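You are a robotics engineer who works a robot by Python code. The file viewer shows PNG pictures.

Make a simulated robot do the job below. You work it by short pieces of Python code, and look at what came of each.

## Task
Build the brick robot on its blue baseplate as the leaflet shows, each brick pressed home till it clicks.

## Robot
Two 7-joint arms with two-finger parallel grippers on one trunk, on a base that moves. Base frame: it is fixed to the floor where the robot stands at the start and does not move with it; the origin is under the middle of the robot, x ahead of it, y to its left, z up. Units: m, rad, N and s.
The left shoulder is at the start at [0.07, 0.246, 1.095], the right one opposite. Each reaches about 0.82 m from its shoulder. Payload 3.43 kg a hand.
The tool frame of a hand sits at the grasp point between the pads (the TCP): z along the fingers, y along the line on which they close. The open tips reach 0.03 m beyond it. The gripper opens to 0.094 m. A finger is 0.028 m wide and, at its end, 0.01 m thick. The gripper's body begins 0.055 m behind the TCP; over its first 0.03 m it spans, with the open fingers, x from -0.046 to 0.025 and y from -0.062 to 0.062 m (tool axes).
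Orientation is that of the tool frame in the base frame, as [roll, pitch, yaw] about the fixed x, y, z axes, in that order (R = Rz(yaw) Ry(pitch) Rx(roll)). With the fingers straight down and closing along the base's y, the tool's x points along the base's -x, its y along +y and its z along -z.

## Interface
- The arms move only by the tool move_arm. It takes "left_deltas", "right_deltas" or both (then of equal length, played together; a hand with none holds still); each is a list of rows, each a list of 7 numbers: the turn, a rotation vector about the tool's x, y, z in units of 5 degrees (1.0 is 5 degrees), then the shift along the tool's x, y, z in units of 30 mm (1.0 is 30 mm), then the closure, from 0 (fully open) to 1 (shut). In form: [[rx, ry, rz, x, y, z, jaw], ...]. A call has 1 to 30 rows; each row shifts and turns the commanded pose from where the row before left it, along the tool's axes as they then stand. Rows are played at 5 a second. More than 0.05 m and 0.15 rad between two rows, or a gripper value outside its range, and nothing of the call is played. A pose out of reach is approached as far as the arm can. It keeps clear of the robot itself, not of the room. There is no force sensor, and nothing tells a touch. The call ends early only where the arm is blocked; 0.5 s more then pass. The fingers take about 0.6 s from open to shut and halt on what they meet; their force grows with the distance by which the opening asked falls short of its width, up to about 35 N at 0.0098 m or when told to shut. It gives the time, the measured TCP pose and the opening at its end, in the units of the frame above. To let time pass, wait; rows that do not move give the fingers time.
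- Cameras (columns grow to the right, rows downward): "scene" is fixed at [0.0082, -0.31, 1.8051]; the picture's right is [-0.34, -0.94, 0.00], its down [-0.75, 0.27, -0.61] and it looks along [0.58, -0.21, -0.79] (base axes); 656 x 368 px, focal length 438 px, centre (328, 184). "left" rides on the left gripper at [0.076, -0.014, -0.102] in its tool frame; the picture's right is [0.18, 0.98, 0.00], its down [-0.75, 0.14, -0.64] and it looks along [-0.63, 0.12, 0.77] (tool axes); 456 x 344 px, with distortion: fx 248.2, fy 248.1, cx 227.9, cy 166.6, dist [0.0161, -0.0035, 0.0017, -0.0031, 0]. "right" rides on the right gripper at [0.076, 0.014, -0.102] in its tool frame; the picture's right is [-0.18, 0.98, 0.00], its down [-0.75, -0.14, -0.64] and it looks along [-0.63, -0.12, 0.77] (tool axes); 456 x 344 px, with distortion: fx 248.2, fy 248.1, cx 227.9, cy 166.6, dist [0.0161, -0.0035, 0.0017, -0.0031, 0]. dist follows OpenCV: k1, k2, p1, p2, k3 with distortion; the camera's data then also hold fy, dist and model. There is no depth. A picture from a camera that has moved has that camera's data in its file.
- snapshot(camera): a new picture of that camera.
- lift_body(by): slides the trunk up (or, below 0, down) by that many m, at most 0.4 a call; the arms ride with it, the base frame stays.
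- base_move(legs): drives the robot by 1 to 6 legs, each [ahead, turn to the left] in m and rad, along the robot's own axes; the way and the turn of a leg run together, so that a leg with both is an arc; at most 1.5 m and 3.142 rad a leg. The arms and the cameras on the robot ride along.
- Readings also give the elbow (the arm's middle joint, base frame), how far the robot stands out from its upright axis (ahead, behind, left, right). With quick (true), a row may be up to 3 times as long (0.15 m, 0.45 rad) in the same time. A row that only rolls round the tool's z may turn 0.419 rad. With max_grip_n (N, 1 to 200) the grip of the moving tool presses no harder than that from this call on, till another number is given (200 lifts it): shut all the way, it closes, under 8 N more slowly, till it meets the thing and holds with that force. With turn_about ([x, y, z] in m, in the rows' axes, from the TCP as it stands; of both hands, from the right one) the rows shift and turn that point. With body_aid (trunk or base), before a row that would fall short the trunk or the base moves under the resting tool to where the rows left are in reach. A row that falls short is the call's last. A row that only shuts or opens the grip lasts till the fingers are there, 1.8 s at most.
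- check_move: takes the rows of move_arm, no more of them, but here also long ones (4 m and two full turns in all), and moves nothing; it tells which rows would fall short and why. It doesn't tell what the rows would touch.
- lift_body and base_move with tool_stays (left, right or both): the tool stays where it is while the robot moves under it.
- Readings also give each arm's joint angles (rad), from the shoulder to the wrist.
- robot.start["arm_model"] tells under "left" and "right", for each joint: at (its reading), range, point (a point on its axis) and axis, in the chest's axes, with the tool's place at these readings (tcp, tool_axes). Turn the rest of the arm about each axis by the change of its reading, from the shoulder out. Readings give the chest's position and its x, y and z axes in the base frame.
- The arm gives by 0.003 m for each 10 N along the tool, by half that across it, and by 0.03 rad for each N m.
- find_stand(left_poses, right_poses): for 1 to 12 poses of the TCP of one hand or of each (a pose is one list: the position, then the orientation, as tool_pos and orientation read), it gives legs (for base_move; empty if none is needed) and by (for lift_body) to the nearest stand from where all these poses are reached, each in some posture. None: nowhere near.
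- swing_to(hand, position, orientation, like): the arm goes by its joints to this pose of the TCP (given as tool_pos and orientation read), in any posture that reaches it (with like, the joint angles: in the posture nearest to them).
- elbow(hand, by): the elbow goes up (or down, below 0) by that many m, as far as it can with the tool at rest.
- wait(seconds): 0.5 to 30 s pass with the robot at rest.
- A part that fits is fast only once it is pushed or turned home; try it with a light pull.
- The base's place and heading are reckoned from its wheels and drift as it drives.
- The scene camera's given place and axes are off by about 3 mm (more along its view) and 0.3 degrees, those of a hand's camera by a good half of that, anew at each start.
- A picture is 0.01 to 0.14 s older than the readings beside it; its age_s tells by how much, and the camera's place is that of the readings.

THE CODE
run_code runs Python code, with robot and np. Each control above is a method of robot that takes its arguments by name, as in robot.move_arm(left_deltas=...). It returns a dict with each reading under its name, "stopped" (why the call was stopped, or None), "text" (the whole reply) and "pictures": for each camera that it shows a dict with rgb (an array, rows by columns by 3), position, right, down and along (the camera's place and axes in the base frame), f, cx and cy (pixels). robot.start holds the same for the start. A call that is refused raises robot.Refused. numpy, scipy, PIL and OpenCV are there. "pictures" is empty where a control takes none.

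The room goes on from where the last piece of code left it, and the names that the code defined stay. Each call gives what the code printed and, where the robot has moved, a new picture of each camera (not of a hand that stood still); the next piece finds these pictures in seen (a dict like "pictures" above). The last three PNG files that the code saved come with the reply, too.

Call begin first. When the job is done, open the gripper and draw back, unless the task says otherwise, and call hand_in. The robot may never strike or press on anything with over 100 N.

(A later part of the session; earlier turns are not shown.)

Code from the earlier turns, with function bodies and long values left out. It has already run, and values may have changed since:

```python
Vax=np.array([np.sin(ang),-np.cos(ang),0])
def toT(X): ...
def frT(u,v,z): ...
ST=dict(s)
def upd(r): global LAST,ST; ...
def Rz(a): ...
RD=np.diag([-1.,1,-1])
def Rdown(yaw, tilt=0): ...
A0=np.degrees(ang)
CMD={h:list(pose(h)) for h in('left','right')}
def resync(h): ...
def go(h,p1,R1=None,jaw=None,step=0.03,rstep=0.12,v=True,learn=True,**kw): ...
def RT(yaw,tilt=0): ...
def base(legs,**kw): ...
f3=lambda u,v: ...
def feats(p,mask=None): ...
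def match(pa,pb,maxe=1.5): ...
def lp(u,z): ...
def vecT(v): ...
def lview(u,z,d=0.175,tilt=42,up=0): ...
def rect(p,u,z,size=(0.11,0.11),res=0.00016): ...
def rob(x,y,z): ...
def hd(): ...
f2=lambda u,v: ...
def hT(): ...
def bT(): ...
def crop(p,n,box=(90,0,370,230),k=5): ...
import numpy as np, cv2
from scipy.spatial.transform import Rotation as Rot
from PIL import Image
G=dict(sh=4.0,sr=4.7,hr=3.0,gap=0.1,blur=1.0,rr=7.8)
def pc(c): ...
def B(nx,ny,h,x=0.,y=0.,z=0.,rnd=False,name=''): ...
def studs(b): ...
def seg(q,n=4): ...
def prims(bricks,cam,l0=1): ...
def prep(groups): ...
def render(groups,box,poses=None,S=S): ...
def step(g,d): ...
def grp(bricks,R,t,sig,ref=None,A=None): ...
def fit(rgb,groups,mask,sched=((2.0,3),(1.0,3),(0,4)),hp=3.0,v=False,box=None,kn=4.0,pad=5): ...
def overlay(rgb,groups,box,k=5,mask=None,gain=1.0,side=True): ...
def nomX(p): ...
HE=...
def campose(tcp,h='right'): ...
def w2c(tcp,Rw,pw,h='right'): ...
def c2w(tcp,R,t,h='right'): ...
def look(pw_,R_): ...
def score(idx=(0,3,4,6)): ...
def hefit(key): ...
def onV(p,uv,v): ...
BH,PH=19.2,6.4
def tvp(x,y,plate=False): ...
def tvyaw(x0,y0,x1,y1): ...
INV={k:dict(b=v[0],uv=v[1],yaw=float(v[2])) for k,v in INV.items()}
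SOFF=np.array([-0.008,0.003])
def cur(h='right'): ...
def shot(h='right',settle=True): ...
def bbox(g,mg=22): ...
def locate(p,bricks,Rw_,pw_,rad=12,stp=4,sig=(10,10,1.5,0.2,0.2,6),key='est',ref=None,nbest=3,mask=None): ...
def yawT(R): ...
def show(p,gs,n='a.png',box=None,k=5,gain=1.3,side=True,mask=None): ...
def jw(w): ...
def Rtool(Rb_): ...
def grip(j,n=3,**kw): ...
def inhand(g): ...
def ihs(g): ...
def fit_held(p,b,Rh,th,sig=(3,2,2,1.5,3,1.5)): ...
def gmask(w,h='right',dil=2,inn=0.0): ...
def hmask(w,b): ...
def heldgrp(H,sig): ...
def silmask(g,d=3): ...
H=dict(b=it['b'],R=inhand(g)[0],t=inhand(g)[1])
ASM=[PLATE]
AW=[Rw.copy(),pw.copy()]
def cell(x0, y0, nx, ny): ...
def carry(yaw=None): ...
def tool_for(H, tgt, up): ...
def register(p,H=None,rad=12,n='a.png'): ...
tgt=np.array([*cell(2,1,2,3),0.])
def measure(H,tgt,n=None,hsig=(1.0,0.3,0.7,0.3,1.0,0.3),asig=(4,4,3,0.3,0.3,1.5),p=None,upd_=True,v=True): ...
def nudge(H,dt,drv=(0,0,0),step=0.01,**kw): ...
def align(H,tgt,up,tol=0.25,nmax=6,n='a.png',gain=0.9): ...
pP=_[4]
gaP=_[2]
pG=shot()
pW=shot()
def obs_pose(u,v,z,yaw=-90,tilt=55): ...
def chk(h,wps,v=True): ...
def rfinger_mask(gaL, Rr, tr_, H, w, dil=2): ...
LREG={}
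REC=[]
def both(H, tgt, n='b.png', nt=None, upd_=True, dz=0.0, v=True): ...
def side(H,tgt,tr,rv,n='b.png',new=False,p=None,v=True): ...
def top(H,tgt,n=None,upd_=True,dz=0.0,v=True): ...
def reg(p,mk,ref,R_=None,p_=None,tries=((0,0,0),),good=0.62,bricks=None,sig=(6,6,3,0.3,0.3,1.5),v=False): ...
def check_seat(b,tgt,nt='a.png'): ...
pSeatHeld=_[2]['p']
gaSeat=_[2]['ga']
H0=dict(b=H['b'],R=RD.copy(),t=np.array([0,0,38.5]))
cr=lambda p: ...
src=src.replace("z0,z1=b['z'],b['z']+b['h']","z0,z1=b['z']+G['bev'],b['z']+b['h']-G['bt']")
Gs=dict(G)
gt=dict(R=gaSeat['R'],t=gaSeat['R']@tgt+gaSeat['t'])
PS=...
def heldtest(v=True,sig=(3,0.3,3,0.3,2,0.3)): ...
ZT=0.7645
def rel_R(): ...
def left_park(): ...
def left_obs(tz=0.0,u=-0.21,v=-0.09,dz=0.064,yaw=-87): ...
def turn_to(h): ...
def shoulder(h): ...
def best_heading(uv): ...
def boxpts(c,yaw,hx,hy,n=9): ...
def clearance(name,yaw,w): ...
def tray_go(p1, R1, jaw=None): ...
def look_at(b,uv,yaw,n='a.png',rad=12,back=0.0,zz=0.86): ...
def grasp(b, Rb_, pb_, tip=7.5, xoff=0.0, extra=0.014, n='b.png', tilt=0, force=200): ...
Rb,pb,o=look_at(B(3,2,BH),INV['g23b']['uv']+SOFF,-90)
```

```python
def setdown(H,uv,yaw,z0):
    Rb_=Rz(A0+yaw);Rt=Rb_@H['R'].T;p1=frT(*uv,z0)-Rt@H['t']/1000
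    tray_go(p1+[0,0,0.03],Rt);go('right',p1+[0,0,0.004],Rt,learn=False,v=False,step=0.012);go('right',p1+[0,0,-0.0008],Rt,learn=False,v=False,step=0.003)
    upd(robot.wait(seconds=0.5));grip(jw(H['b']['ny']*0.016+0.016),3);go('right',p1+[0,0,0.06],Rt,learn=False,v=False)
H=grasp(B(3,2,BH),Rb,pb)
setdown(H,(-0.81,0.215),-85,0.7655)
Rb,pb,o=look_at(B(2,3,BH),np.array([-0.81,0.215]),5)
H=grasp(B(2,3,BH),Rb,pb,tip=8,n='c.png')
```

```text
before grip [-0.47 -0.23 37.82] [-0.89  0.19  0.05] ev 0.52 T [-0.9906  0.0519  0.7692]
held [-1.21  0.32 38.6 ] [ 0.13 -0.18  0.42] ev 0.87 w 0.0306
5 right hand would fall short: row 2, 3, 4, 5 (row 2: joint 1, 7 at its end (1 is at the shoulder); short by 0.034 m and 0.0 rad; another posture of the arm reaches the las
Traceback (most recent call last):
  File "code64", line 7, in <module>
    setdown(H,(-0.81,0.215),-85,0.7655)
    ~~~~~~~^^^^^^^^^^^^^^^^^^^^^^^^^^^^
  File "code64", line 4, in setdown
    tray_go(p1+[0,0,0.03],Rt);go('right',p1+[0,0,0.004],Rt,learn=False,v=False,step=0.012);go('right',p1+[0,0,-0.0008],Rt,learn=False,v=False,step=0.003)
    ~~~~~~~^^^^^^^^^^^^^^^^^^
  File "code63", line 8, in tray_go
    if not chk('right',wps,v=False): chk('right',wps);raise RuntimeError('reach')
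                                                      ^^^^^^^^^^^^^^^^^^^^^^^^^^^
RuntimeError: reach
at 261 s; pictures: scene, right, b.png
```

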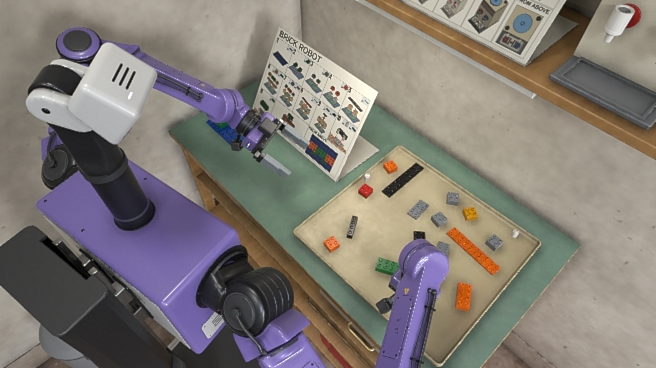

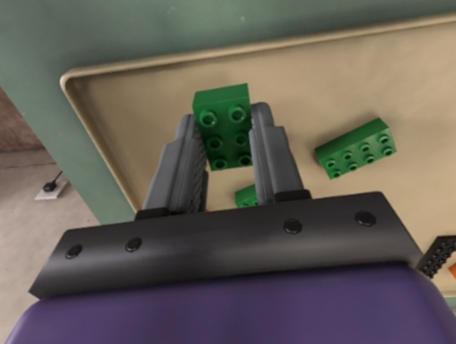

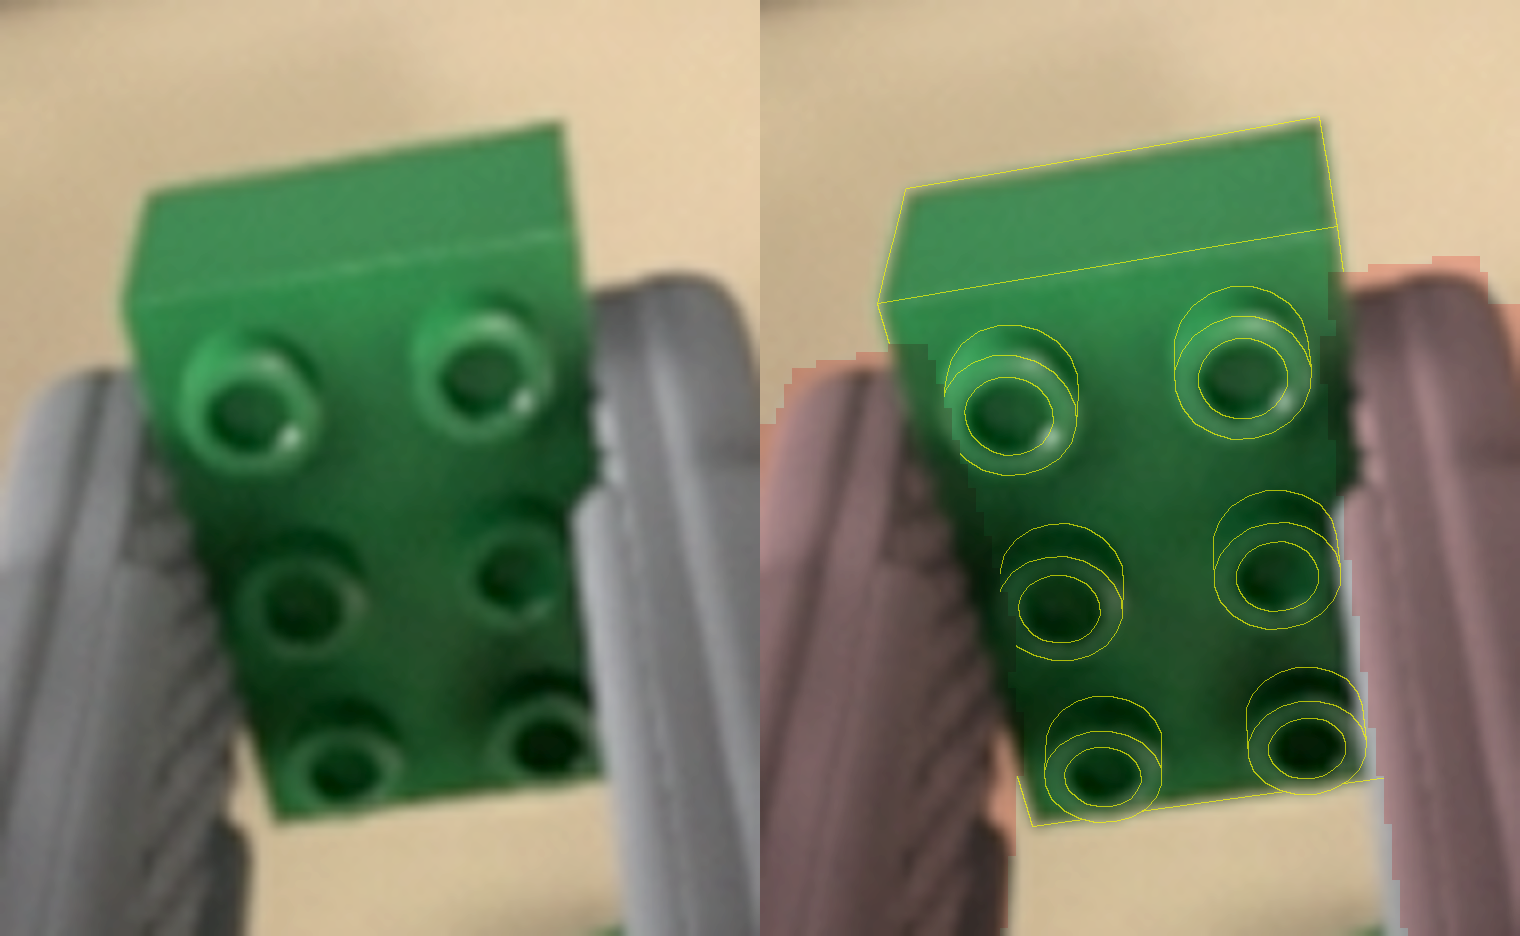

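```python
def gmask(w,h='right',dil=2,inn=0.0):
    Rc,tc=HE[h];m=np.ones((344,456),np.uint8);w=w*1000
    for sg in(1,-1):
        for (x,y0,y1,z0,z1) in [(13,0,9,10,30.0),(14,0,12,-20,19),(13.5,-2.6,5,-25,17),(15,0,20,-58,6)]:
            P_=np.array([[a*x,sg*(w/2+b),c] for a in(1,-1) for b in(y0,y1) for c in(z0,z1)])
            cv2.fillConvexPoly(m,cv2.convexHull(np.round(pc((P_-tc)@Rc)).astype(np.int32)),0)
    poly=[(0,235),(60,226),(385,190),(456,185),(456,344),(0,344)] if h=='right' else [(0,180),(66,186),(392,224),(456,230),(456,344),(0,344)]
    cv2.fillPoly(m,[np.array(poly,np.int32)],0)
    return cv2.erode(m,np.ones((2*dil+1,)*2,np.uint8))>0
setdown(H,(-0.81,0.215),-35,0.7665)
Rb,pb,o=look_at(B(2,3,BH),np.array([-0.81,0.215]),55)
H=grasp(B(2,3,BH),Rb,pb,tip=7.5,n='c.png')
```

```text
right T [-0.811  0.215  0.835] err [-0.7  0.6  0.2] [-0.27  0.1   0.03] elbow [-1.01 -0.    1.18] q [2.12 0.84 0.65 1.74 1.54 1.24 2.68]
right T [-0.81   0.215  0.86 ] err [ 1.6 -1.4 -1.7] [ 0.23  0.28 -0.16] elbow [-1.01 -0.01  1.19] q [2.16 0.84 0.67 1.74 1.55 1.31 1.08]
seen [-0.8109  0.2175  0.7674] yaw 55.0 ev 0.5 shift [-0.0009  0.0025]
before grip [ 0.31  0.09 38.24] [0.44 0.38 0.31] ev 0.54 T [-0.8105  0.2166  0.7649]
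held [-0.04  0.27 37.81] [0.62 0.19 0.13] ev 0.95 w 0.0465
at 281 s; pictures: scene, right, a.png, c.png
```

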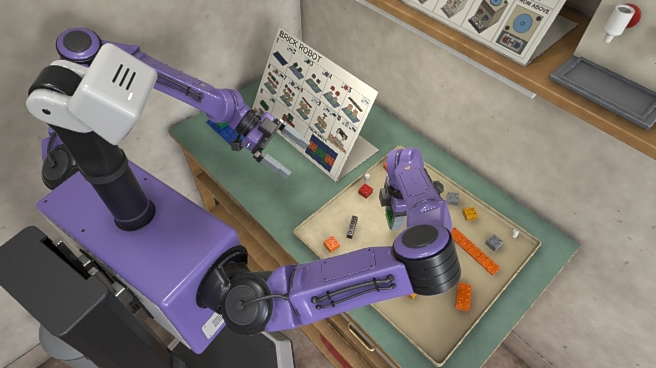

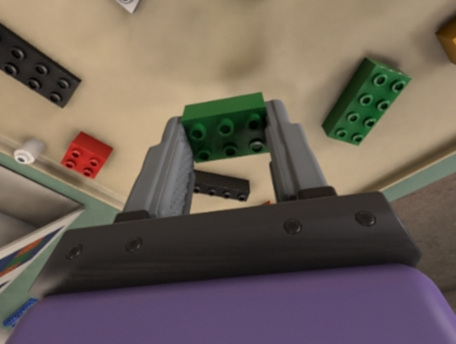

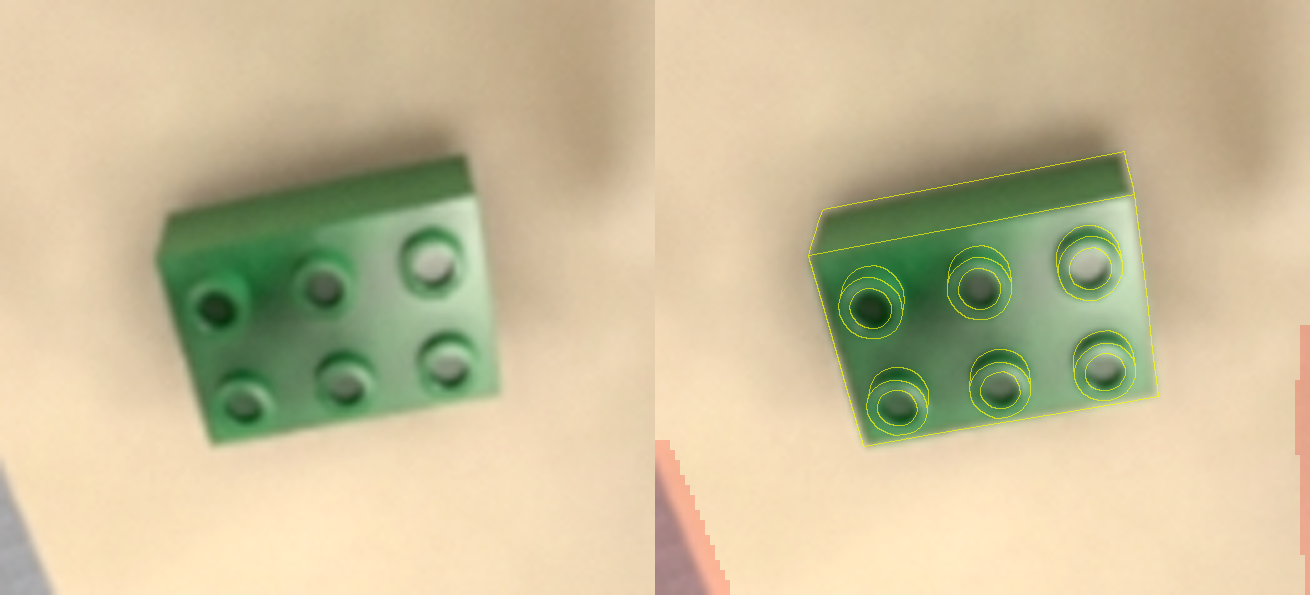

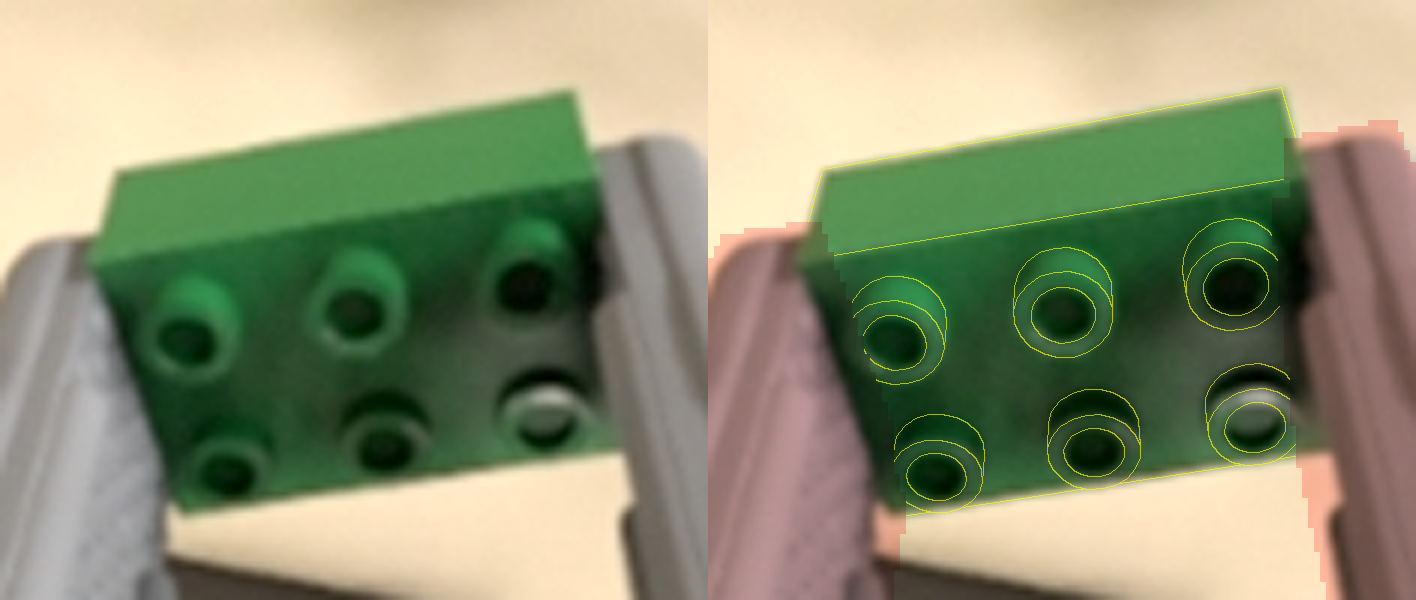

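```python
def topz(): return max(b['z']+b['h'] for b in ASM)
def arrive(H,tgt,n='a.png',obs={}):
    carry();turn_to(-9)
    up=max(topz()-tgt[2],0)
    p1,R1=tool_for(H,tgt*[0,1,1]+[min(tgt[0],10)-30,0,0],up+60)
    go('right',np.r_[p1[:2],max(p1[2]+0.03,0.93)],R1,v=False)
    if ST['right_elbow'][2]<1.24: upd(robot.elbow(hand='right',by=float(1.28-ST['right_elbow'][2])))
    go('right',p1,R1)
    p=shot();mk=hmask(0,H['b'])&silmask(heldgrp(H,[0]*6));g,o=reg(p,mk,[0,0,topz()/2],good=0.6)
    R_,p_=c2w(p['cmd'],g['R'],g['t']);print('reg shift',((p_-AW[1])*1000).round(1),'yaw',round(yawT(R_),2),'tilt',Rot.from_matrix(Rz(-A0-yawT(R_))@R_).as_rotvec(degrees=True).round(2),'ev',round(o['ev'],2))
    if n: show(p,[g],n,mask=mk,side=False)
    if o['ev']<0.5: raise RuntimeError('poor registration')
    AW[0],AW[1]=R_,p_
    left_obs(tgt[2],**obs)
def rel_(H,tgt,upd_=True,dz=0.0,n=None,v=True,tag=''):
    p=shot();gh=heldgrp(H,[0]*6);mk=hmask(0,H['b'])
    ga,o=reg(p,mk&silmask(gh,4),tgt,p_=AW[1]-[0,0,dz/1000],tries=((0,0,0),(0,0,2.5),(0,0,-2.5)),good=H.get('good',0.6),sig=(4,4,3,0.25,0.25,1.5))
    o=fit(p['rgb'],[ga],mk&silmask(gh,4),sched=((0,4),));H['good']=max(0.4,o['ev']-0.12) if 'good' not in H else H['good']
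    rv=Rot.from_matrix(ga['R'].T@gh['R']@Rz(-H.get('rot',0))).as_rotvec(degrees=True);tr=ga['R'].T@(gh['t']-ga['t'])-tgt
    aw=c2w(p['cmd'],ga['R'],ga['t']);dev=AW[0].T@((AW[1]+AW[0]@tgt/1000)-(aw[1]+aw[0]@tgt/1000))*1000
    if upd_ and o['ev']>0.4: AW[0],AW[1]=aw
    slip=0
    if 'top' in H:
        g2=heldgrp(dict(H,**H['top']),(0,0,3,0,0,0));g0=grp(ASM,ga['R'],ga['t'],[0]*6);fit(p['rgb'],[g0,g2],mk,sched=((1.0,3),(0,3)),box=bbox(g2,8));slip=g2['d'][2]
    if n: show(p,[ga,gh],n,box=(140,30,320,210),mask=mk)
    if v: print(tag,'rel',tr.round(2),'rot',rv.round(2),'| ev',round(o['ev'],2),'dev',dev.round(1),'slip',round(slip,2))
    return tr,rv,dict(ga=ga,gh=gh,p=p,dev=dev,ev=o['ev'],slip=slip)
def calib(H,tgt,up=20,n='b.png',nt='c.png',reps=2):
    go('right',*tool_for(H,tgt,up),learn=False,v=False,step=0.015);ds=[]
    for i in range(reps):
        tr,rv,d=rel_(H,tgt);ga=d['ga'];gh=heldgrp(H,(1.0,0.3,0.6,0.15,0.25,0.001 if H['b']['rnd'] else 0.3));mk=hmask(0,H['b'])
        o=fit(d['p']['rgb'],[grp(ASM,ga['R'],ga['t'],[0]*6),gh],mk,sched=((1.0,2),(0,5)),box=bbox(gh,8))
        tr=ga['R'].T@(gh['t']-ga['t'])-tgt;rv=Rot.from_matrix(ga['R'].T@gh['R']@Rz(-H.get('rot',0))).as_rotvec(degrees=True)
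        Ht=dict(H,R=inhand(gh)[0],t=inhand(gh)[1]);t2,r2,pl=side(Ht,tgt,tr,rv,n,v=False)
        rayd=ga['R'].T@(gh['t']+gh['R']@[0,0,H['b']['h']*.7]);rayd/=-rayd[2]
        lam=((t2-tr)[[0,2]]@rayd[[0,2]])/(rayd[[0,2]]@rayd[[0,2]]);res=(t2-tr-lam*rayd)[[0,2]]
        print('calib: inhand',*ihs(gh),'ev',round(o['ev'],2),'| top',tr.round(2),rv.round(2),'side',t2.round(2),round(r2[1],2),'ev',LREG['ev'],'lam',round(lam,2),'res',res.round(2))
        ds.append((Ht['R'],Ht['t'],HE['right'][0]@ga['R']@rayd,lam))
        if i<reps-1: nudge(H,-(tr+lam*rayd-[0,0,up-5]),-rv*[0,0,1])
    if nt: show(d['p'],[ga,gh],nt,box=(140,30,320,210),mask=mk)
    Rm=Rot.from_matrix([x[0] for x in ds]).mean().as_matrix();tm=np.mean([x[1] for x in ds],0);lam=np.mean([x[3] for x in ds])
    H['top']=dict(R=Rm,t=tm);H['lam']=lam;H['rayt']=ds[-1][2];H['R']=Rm;H['t']=tm+np.clip(0.8*lam,-2.5,2.5)*ds[-1][2];print('in-hand',H['t'].round(2))
tgt=np.array([*cell(6,1,2,3),0.]);arrive(H,tgt);calib(H,tgt)
```

```text
right T [-0.921  0.081  1.   ] err [ 0.3 -0.9 -2.1] [ 0.06  0.19 -0.15] elbow [-1.13 -0.16  1.08] q [2.71 1.69 0.75 2.23 0.76 2.42 2.67]
base [-0.619 -0.345] hd -9.7
right T [-0.239  0.142  0.881] err [ 1.5  2.3 -1.9] [ 0.22 -0.03  0.03] elbow [-0.52  0.14  1.26] q [ 2.7   0.82 -0.03  1.86  1.91  1.06  2.94]
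reg shift [-1.   5.4  4.7] yaw -0.7 tilt [ 0.05  0.16 -0.  ] ev 0.67
left T [-0.188  0.03   0.848] err [ 1.3 -1.8 -1.2] [-0.32  0.01  0.2 ] elbow [-0.25 -0.43  1.08] q [ 1.55 -0.25  1.09  1.11 -0.94 -0.11 -0.38]
 rel [-2.18  0.29 23.79] rot [ 0.27 -0.04 -0.03] | ev 0.77 dev [-2.2  0.4  3.8] slip 0
calib: inhand [-0.04  0.25 40.68] [0.52 0.42 0.22] ev 0.77 | top [-2.17  0.32 20.92] [ 0.37  0.19 -0.11] side [-2.42  0.4  21.09] 0.13 ev 0.74 lam -0.24 res [-0.11 -0.07]
 rel [ 0.15  0.12 17.23] rot [ 0.37 -0.03  0.  ] | ev 0.78 dev [ 0.   0.2 -0.4] slip 0
calib: inhand [-0.32  0.19 41.15] [0.57 0.15 0.21] ev 0.74 | top [ 0.45  0.11 13.89] [ 0.43 -0.07 -0.07] side [ 0.12  0.   14.58] 0.03 ev 0.73 lam -0.65 res [0.07 0.04]
in-hand [ 0.03  0.26 40.56]
at 302 s; pictures: scene, right, left, a.png, b.png, c.png
```

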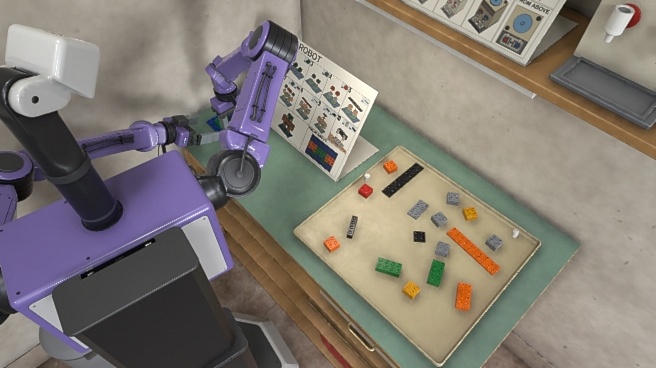

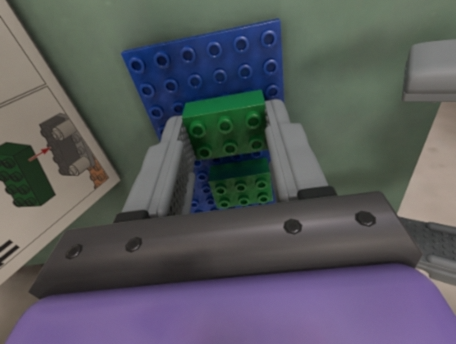

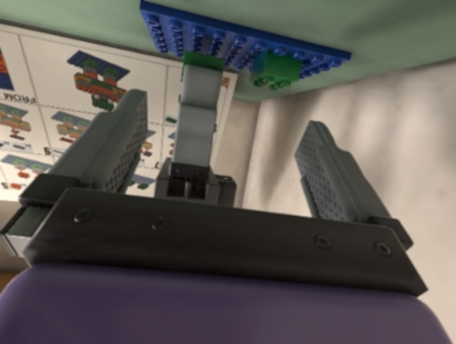

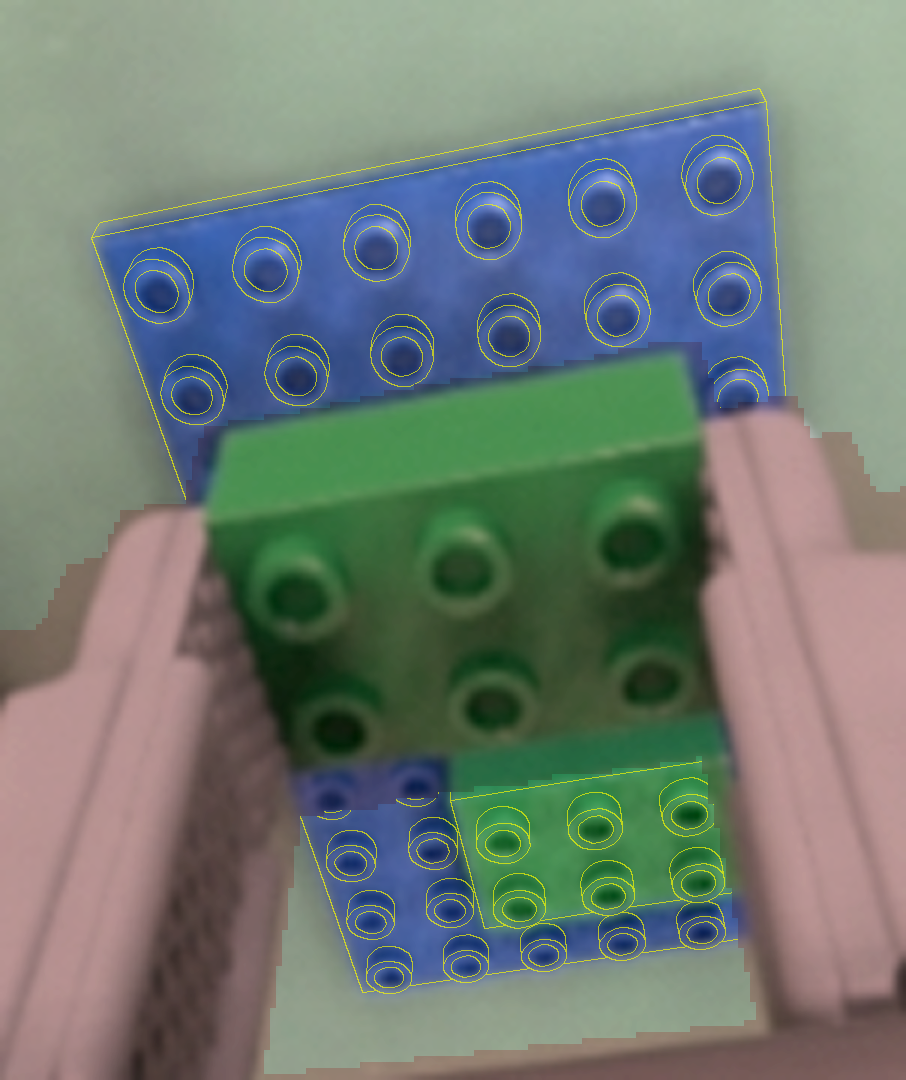

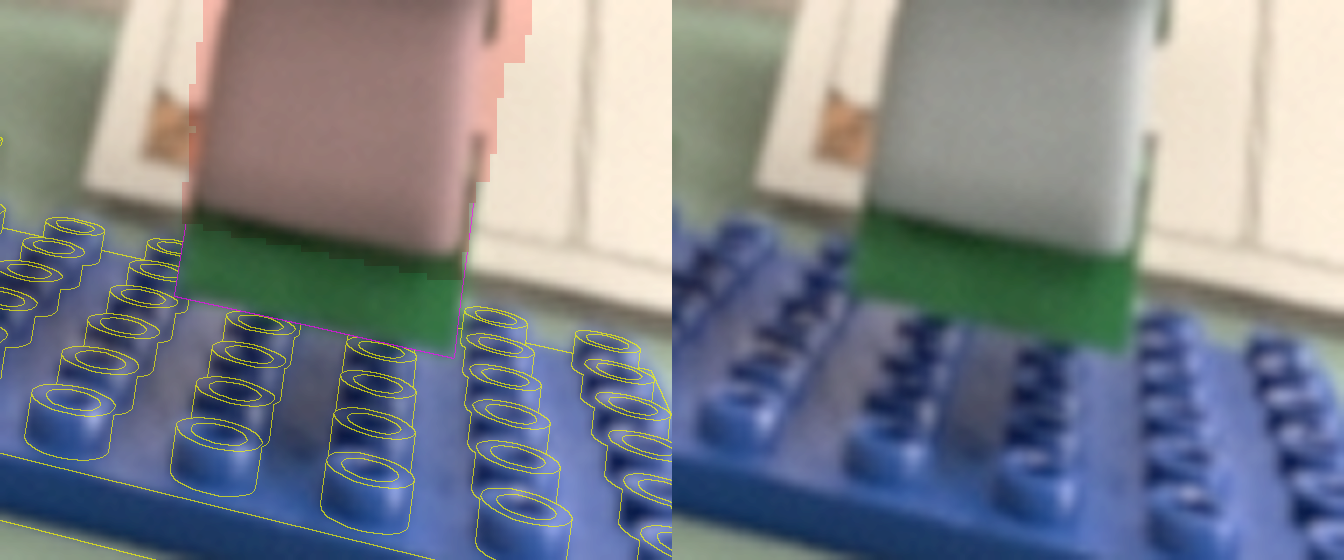

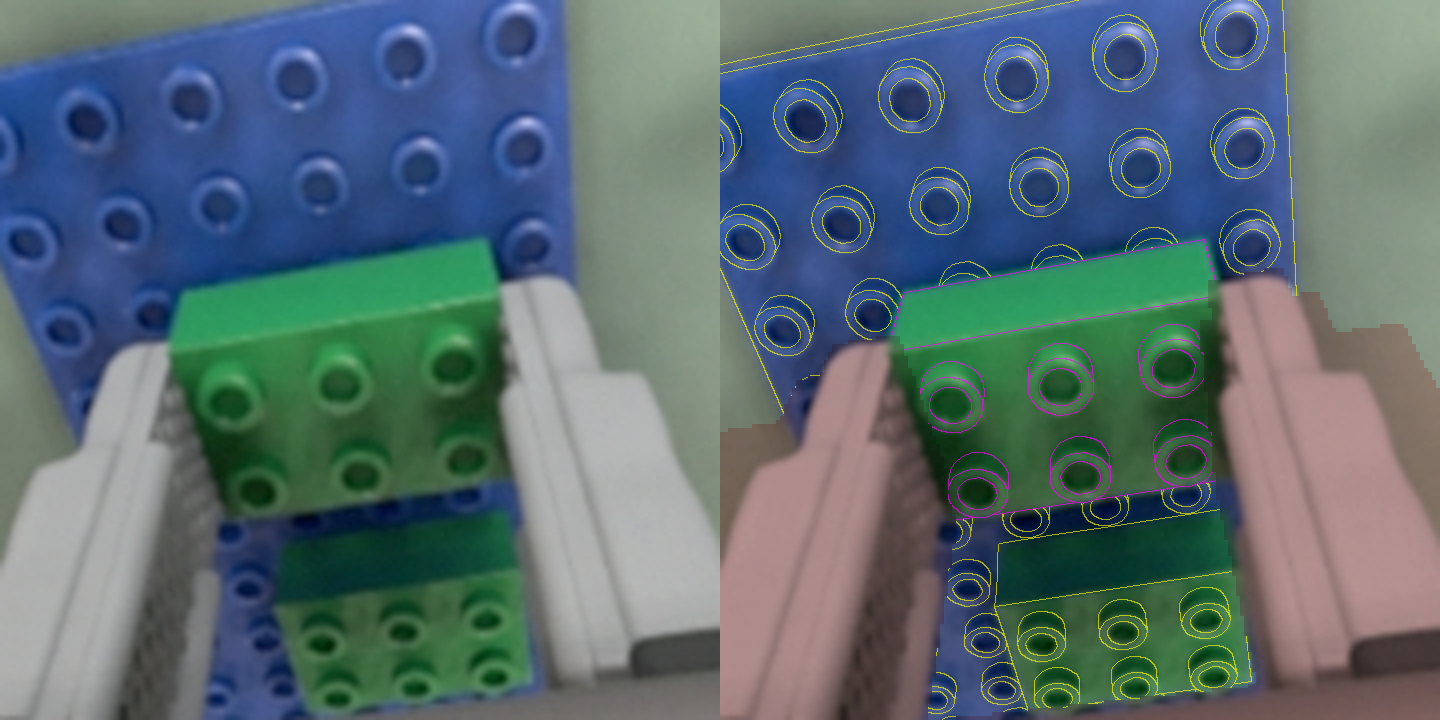

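```python
print(ST['right_grip_width'])
ims=[]
for i in range(3):
    _=rel_(H,tgt);ims.append(_[2]['p']['rgb']);upd(robot.wait(seconds=3));print(ST['right_grip_width'],ST['t'])
```

```text
0.0465
 rel [ 0.07  0.17 14.65] rot [ 0.5   0.1  -0.07] | ev 0.77 dev [-0.   0.   0.2] slip -0.12
0.0465 305.2
 rel [ 0.05  0.2  14.67] rot [ 0.44  0.1  -0.09] | ev 0.77 dev [-0.  0.  0.] slip -0.1
0.0465 308.7
 rel [ 0.07  0.19 14.65] rot [ 0.44  0.1  -0.1 ] | ev 0.77 dev [ 0. -0. -0.] slip -0.11
0.0465 312.2
at 312 s; pictures: scene
```

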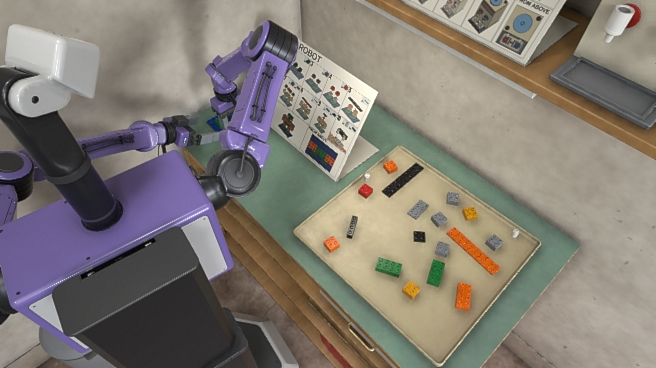

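```python
def lineup(H,tgt,tol=0.3,up=6.3,nmax=7):
    L_=max(H['b']['nx'],H['b']['ny'])*8;rtol=max(np.degrees(0.2/L_),0.12)
    tr,rv,d=rel_(H,tgt,v=False)
    for i in range(nmax):
        e=tr-[0,0,up];ro=0 if H['b']['rnd'] else 1
        if max(abs(e[:2]))<tol and abs(e[2])<0.8 and abs(rv[2])*ro<rtol and abs(rv[1])<max(np.degrees(0.4/(H['b']['nx']*8)),0.3) and abs(rv[0])<0.8: break
        dr=-rv*[0.7*(abs(rv[0])>0.4),0.7*(abs(rv[1])>0.25),0.8*ro*(abs(rv[2])>rtol*.7)]
        nudge(H,-e*(0.95 if i==0 else 0.75),dr);tr,rv,d=rel_(H,tgt,tag='  al')
    return tr,rv,d
def touch(H,tgt,tol=0.45,ztouch=3.9):
    # lower till it rests lightly on the studs, centred
    tr,rv,d=rel_(H,tgt,v=False)
    for i in range(8):
        held=d['dev'][2] if i else 0
        off=max(abs(tr[:2]))
        if i and held>0.7 and off<tol: break
        if off>=tol and i: dz=0.6*(held>0.9)*held
        else: dz=-(max(tr[2]-ztouch,0)+1.0-max(held,0)*0.5) if tr[2]<5.6 else -(tr[2]-4.6)
        nudge(H,[-0.7*tr[0],-0.7*tr[1],dz],step=0.004);tr,rv,d=rel_(H,tgt,upd_=False,dz=max(held-dz-max(tr[2]-ztouch,0),0),tag='  touch')
    return tr,rv,d
def press(H,tgt,last,hmax=13.0,stp=2.5,extra=2.5):
    tr,rv,d=last;home=0
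    for i in range(16):
        held=d['dev'][2]
        if held+(extra if home else stp)*0.6>hmax: break
        s_=extra if home else stp
        nudge(H,[0,0,-s_],step=0.003)
        if LAST.get('bad'): break
        tr,rv,d=rel_(H,tgt,upd_=False,dz=held+s_*0.7,tag='  press')
        if home: break
        if tr[2]+max(-d['slip'],0)*(d['slip']<-1.2)<1.0: home=1
    return tr,rv,d,home
def release(H,tgt,last,up=40,extra=0.014):
    d=last[2]['dev'];nudge(H,[0.7*d[0],0.7*d[1],max(d[2]-0.8,0)],step=0.005);upd(robot.wait(seconds=0.5))
    grip(jw(H['b'].get('gw',H['b']['ny']*0.016)+extra),3);nudge(H,[0,0,up],step=0.012)
_=lineup(H,tgt);_=touch(H,tgt)
if max(abs(_[0][:2]))<0.5: _=press(H,tgt,_)
```

```text
al rel [ 0.29 -0.51  6.82] rot [ 0.21  0.41 -0.06] | ev 0.72 dev [ 0.2 -0.5  0.1] slip -0.19
  al rel [-0.63  0.17  6.61] rot [ 0.26 -0.11  0.06] | ev 0.72 dev [-0.7  0.3  0.2] slip -0.2
  al rel [-0.53 -0.06  5.2 ] rot [ 0.17 -0.14  0.  ] | ev 0.71 dev [-0.4 -0.1 -1.2] slip -0.24
  al rel [ 0.96 -0.15  6.01] rot [ 0.26 -0.11  0.04] | ev 0.73 dev [ 1.1 -0.1 -0. ] slip -0.19
  al rel [0.26 0.34 6.78] rot [ 0.31 -0.08  0.06] | ev 0.73 dev [0.  0.4 0.6] slip -0.19
  al rel [0.3  0.32 6.83] rot [ 0.26 -0.07  0.03] | ev 0.73 dev [0.2 0.2 0.4] slip -0.19
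  al rel [-0.57  0.    5.51] rot [ 0.29 -0.16  0.05] | ev 0.71 dev [-0.6 -0.1 -0.9] slip -0.25
  touch rel [ 0.61 -0.14  4.38] rot [ 0.26 -0.05  0.02] | ev 0.73 dev [ 0.8 -0.2 -0.2] slip -0.34
  touch rel [ 0.25 -0.17  4.22] rot [ 0.26 -0.15  0.06] | ev 0.71 dev [ 0.9 -0.3 -0.4] slip -0.31
  touch rel [ 0.27 -0.15  3.88] rot [ 0.17 -0.18 -0.1 ] | ev 0.71 dev [ 1.1 -0.4  0.6] slip -0.33
  touch rel [ 0.27 -0.15  3.71] rot [ 0.11 -0.16 -0.12] | ev 0.72 dev [ 1.2 -0.5  1.1] slip -0.3
  press rel [ 0.26 -0.15  3.6 ] rot [ 0.17 -0.26 -0.08] | ev 0.71 dev [ 1.2 -0.5  3.5] slip -0.32
  press rel [ 0.26 -0.15  3.29] rot [ 0.21 -0.33 -0.07] | ev 0.72 dev [ 1.2 -0.5  5.7] slip -0.34
  press rel [ 0.28 -0.14  0.56] rot [ 0.13 -0.29 -0.11] | ev 0.71 dev [ 1.3 -0.5  5.5] slip -0.46
  press rel [ 0.26 -0.11  0.44] rot [-0.13 -0.21 -0.11] | ev 0.71 dev [ 1.2 -0.4  7.9] slip -0.44
at 329 s; pictures: scene, right
```

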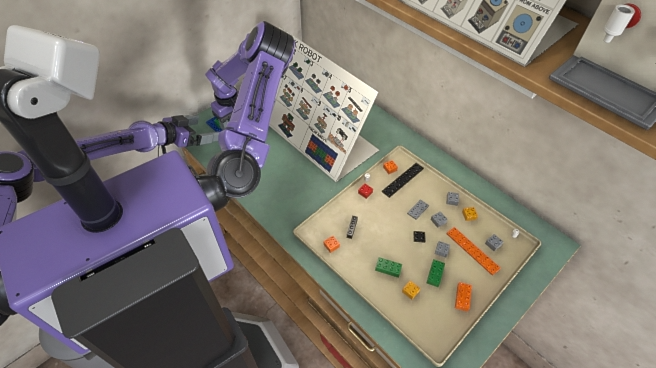

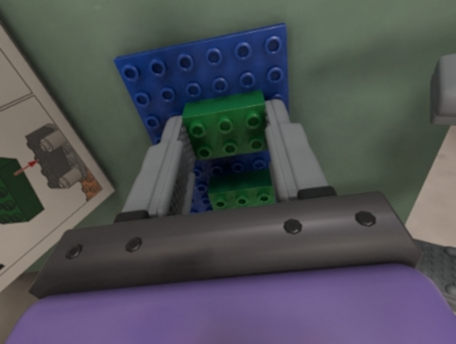

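```python
nudge(H,[0,0,-2.5],step=0.003);_=rel_(H,tgt,upd_=False,dz=10)
release(H,tgt,_)
p=check_seat(H['b'],tgt)
def sidepic(n='b.png',k=5):
    p=shot('left',settle=False);im=p['rgb'][0:215,110:345];im=np.clip(255*(im/255*1.3)**0.85,0,255).astype(np.uint8)
    Image.fromarray(cv2.resize(im,None,fx=k,fy=k,interpolation=cv2.INTER_CUBIC)[::-1,::-1].copy()).save(n);return p
sidepic(k=4);
```

```text
rel [ 0.24 -0.09  0.41] rot [-0.11 -0.08 -0.09] | ev 0.71 dev [ 1.2 -0.4 10.3] slip -0.45
seat: rel [-0.09 -0.05  0.42] -> z if x=0: 0.24 rot [-0.    0.05 -0.07] ev 0.71
at 334 s; pictures: scene, right, a.png, b.png
```

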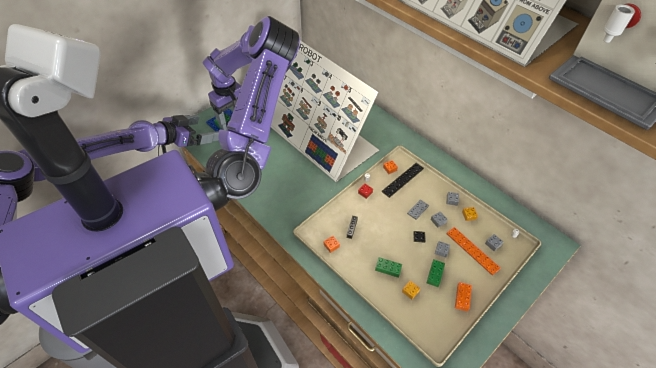

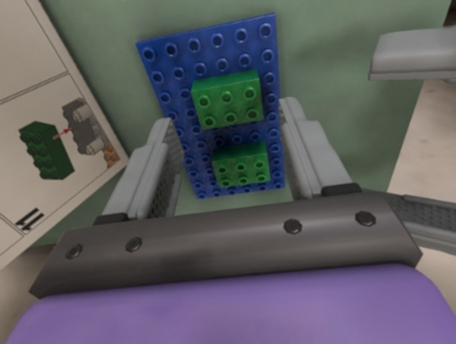

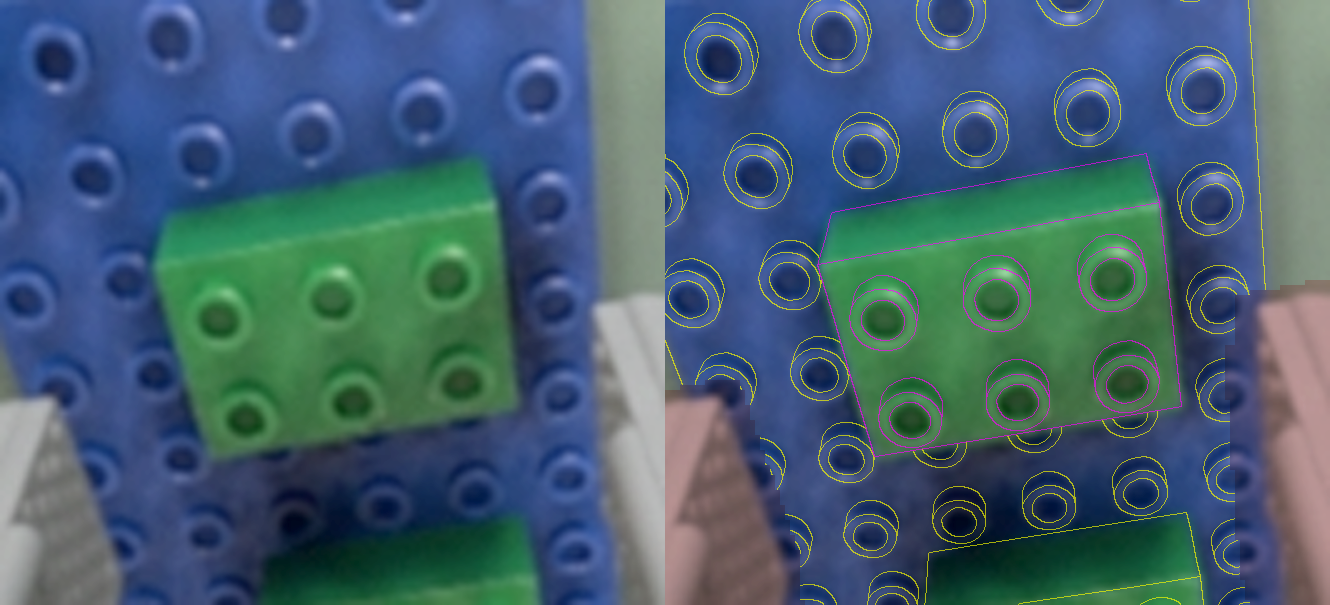

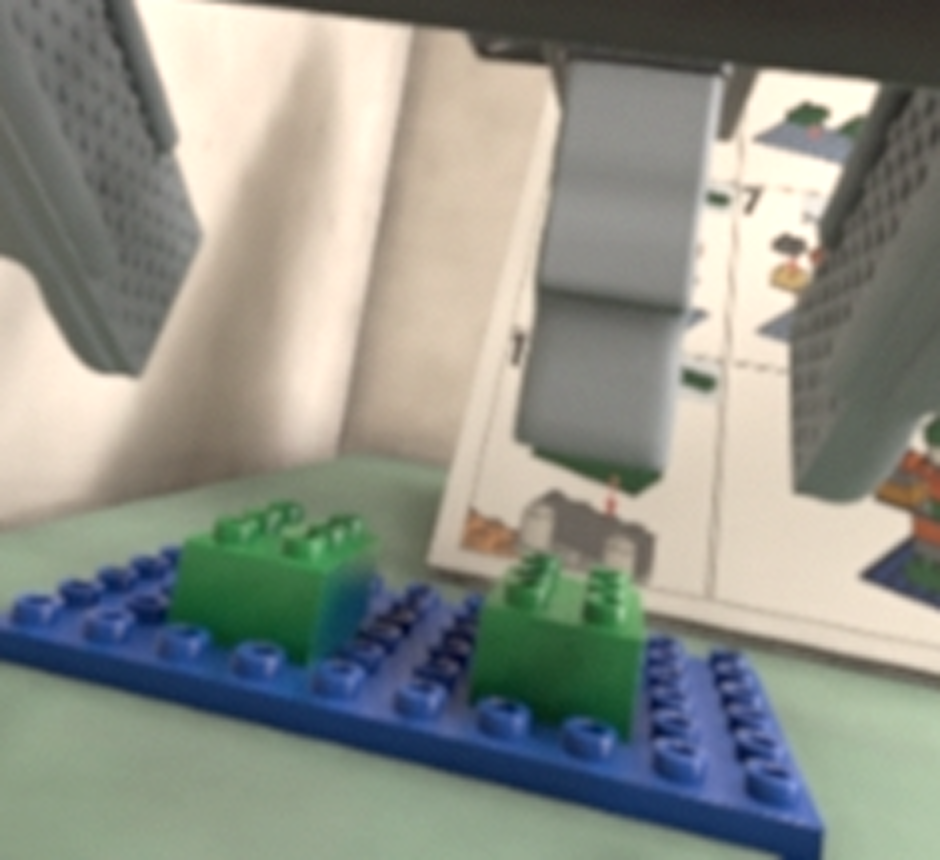

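```python
def done(name,H,tgt):
    ASM.append(dict(H['b'],x=float(tgt[0]),y=float(tgt[1]),z=float(tgt[2]),name=name));INV.pop(name,None)
def leave():
    left_park()
    p0,R0=CMD['right'];zs=AW[1][2]+topz()/1000+0.03+0.05
    if p0[2]<zs: go('right',np.r_[p0[:2],zs],v=False,learn=False)
    go('right',rob(0.36,-0.38,max(1.0,zs)),RT(hT()+9),v=False)
def fetch(name,yaw,h,**kw):
    it=INV[name];turn_to(h);Rb,pb,o=look_at(it['b'],it['uv']+SOFF,yaw)
    if np.linalg.norm(toT(pb)[:2]-it['uv']-SOFF)>0.014 or o['ev']<0.35: raise RuntimeError('check the fit')
    return grasp(it['b'],Rb,pb,**kw)
done('g23b',H,tgt);leave()
H=fetch('grC',-11,-50)
```

```text
left T [-0.205 -0.244  1.   ] err [-0.7 -2.4  3. ] [ 0.06  0.3  -0.07] elbow [-0.28 -0.72  1.2 ] q [ 2.11  0.76  1.04  2.18 -0.85 -0.26 -0.39]
base [-0.618 -0.345] hd -49.5
right T [-0.884  0.339  0.86 ] err [-1.9 -0.4  0. ] [0.03 0.01 0.12] elbow [-1.    0.02  1.03] q [2.32 1.9  0.92 1.56 0.68 2.01 1.53]
seen [-0.8714  0.3468  0.7644] yaw -12.5 ev 0.41 shift [0.0126 0.0078]
Traceback (most recent call last):
  File "code70", line 14, in <module>
    H=fetch('grC',-11,-50)
  File "code70", line 11, in fetch
    if np.linalg.norm(toT(pb)[:2]-it['uv']-SOFF)>0.014 or o['ev']<0.35: raise RuntimeError('check the fit')
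                                                                        ^^^^^^^^^^^^^^^^^^^^^^^^^^^^^^^^^^^
RuntimeError: check the fit
at 348 s; pictures: scene, right, left, a.png
```

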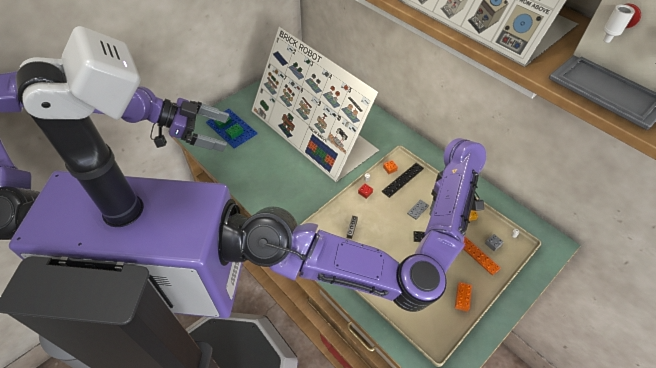

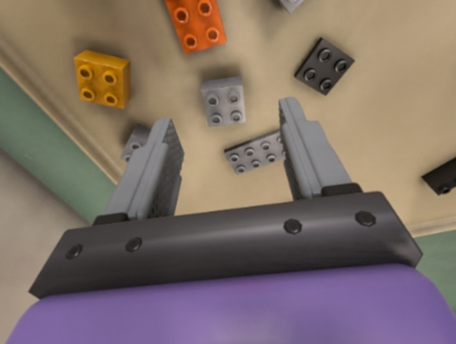

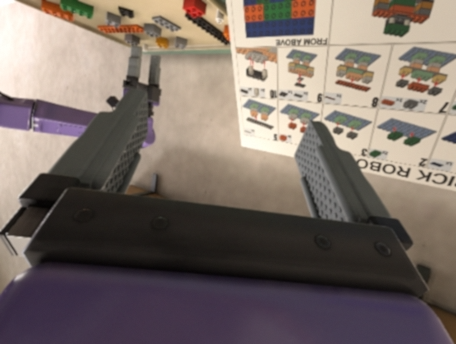

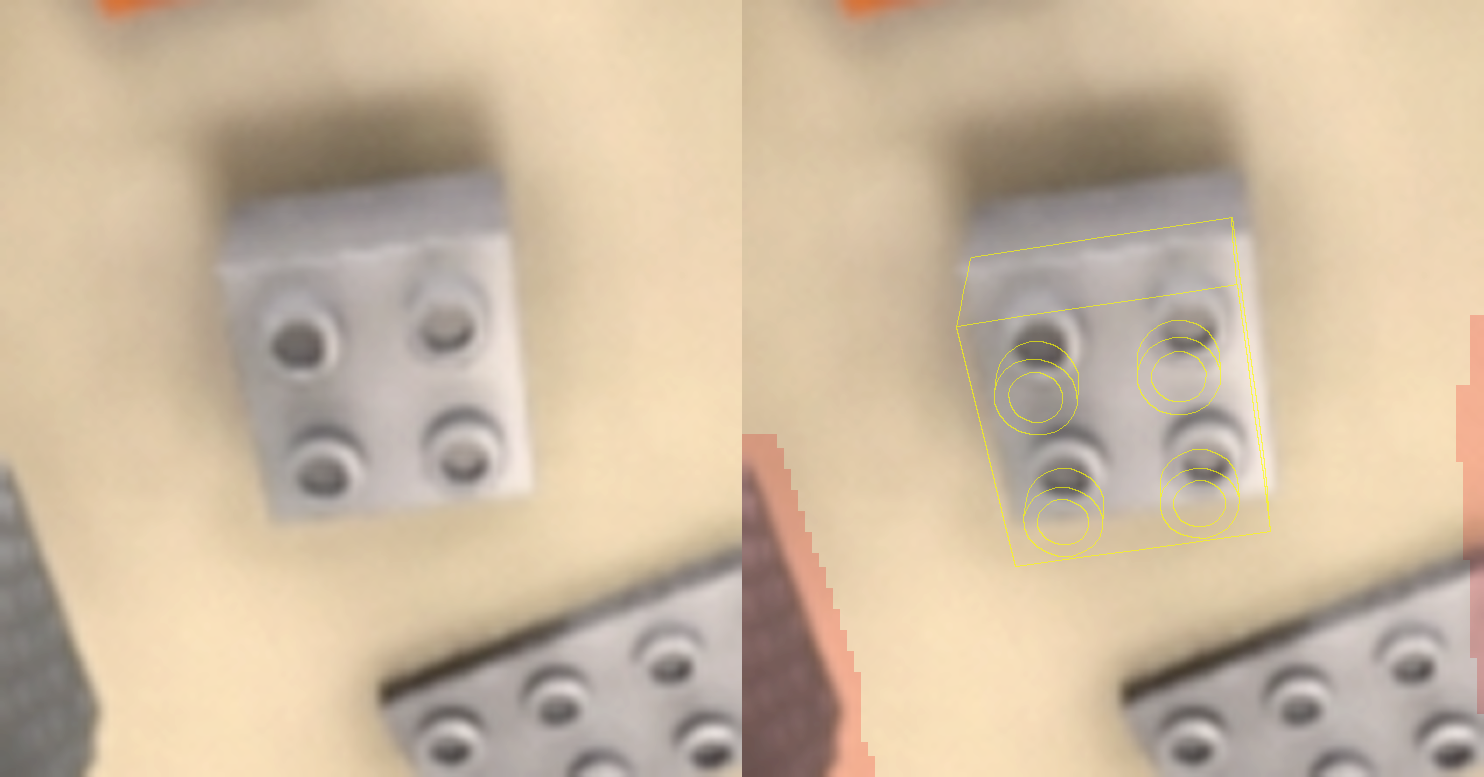

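```python
src=src.replace("        FI=F(I);WP=","        FI=F(I)@CM;WP=").replace("    gb=lambda a,s_:","""    CM=np.eye(3,dtype=np.float32)
    if G.get('al',1)<1:
        c_=np.median(I[M>0],0);c_/=np.linalg.norm(c_);CM=((np.eye(3)-np.outer(c_,c_))*2+G['al']*2*np.outer(c_,c_)).astype(np.float32)
    gb=lambda a,s_:""")
Gs=dict(G);exec(src);G.update(Gs);open('bv.py','w').write(src)
class tray_mode:
    def __enter__(s_): G['al']=0.2
    def __exit__(s_,*a): G['al']=1
_locate=locate
def locate(*a,**k):
    with tray_mode(): return _locate(*a,**k)
it=INV['grC'];p=shot()
Rb,pb,g,o=locate(p,[it['b']],Rz(A0+it['yaw']),frT(*(it['uv']+SOFF),ZT),rad=15,stp=3,key='cmd',nbest=4)
print(toT(pb),yawT(Rb),o['ev'],toT(pb)[:2]-it['uv']);show(p,[g],'a.png',box=bbox(g,30))
for nme,yw in (('yA',52),('k22',42)):
    i2=INV[nme];R2,p2,g2,o2=locate(p,[i2['b']],Rz(A0+yw),frT(*(i2['uv']+SOFF),ZT),rad=15,stp=3,key='cmd',nbest=4);print(nme,toT(p2),yawT(R2),o2['ev'],toT(p2)[:2]-i2['uv'])
```

```text
[-0.877   0.3438  0.7658] -14.252894304673902 0.6741571329638766 [-0.001   0.0078]
yA [-0.9269  0.4213  0.7667] 54.96467037972019 0.8588755343985615 [-0.0019  0.0073]
k22 [-0.8736  0.2648  0.7682] 40.2769381137293 0.7301414558906576 [-0.0029  0.0086]
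at 349 s; pictures: scene, a.png
```

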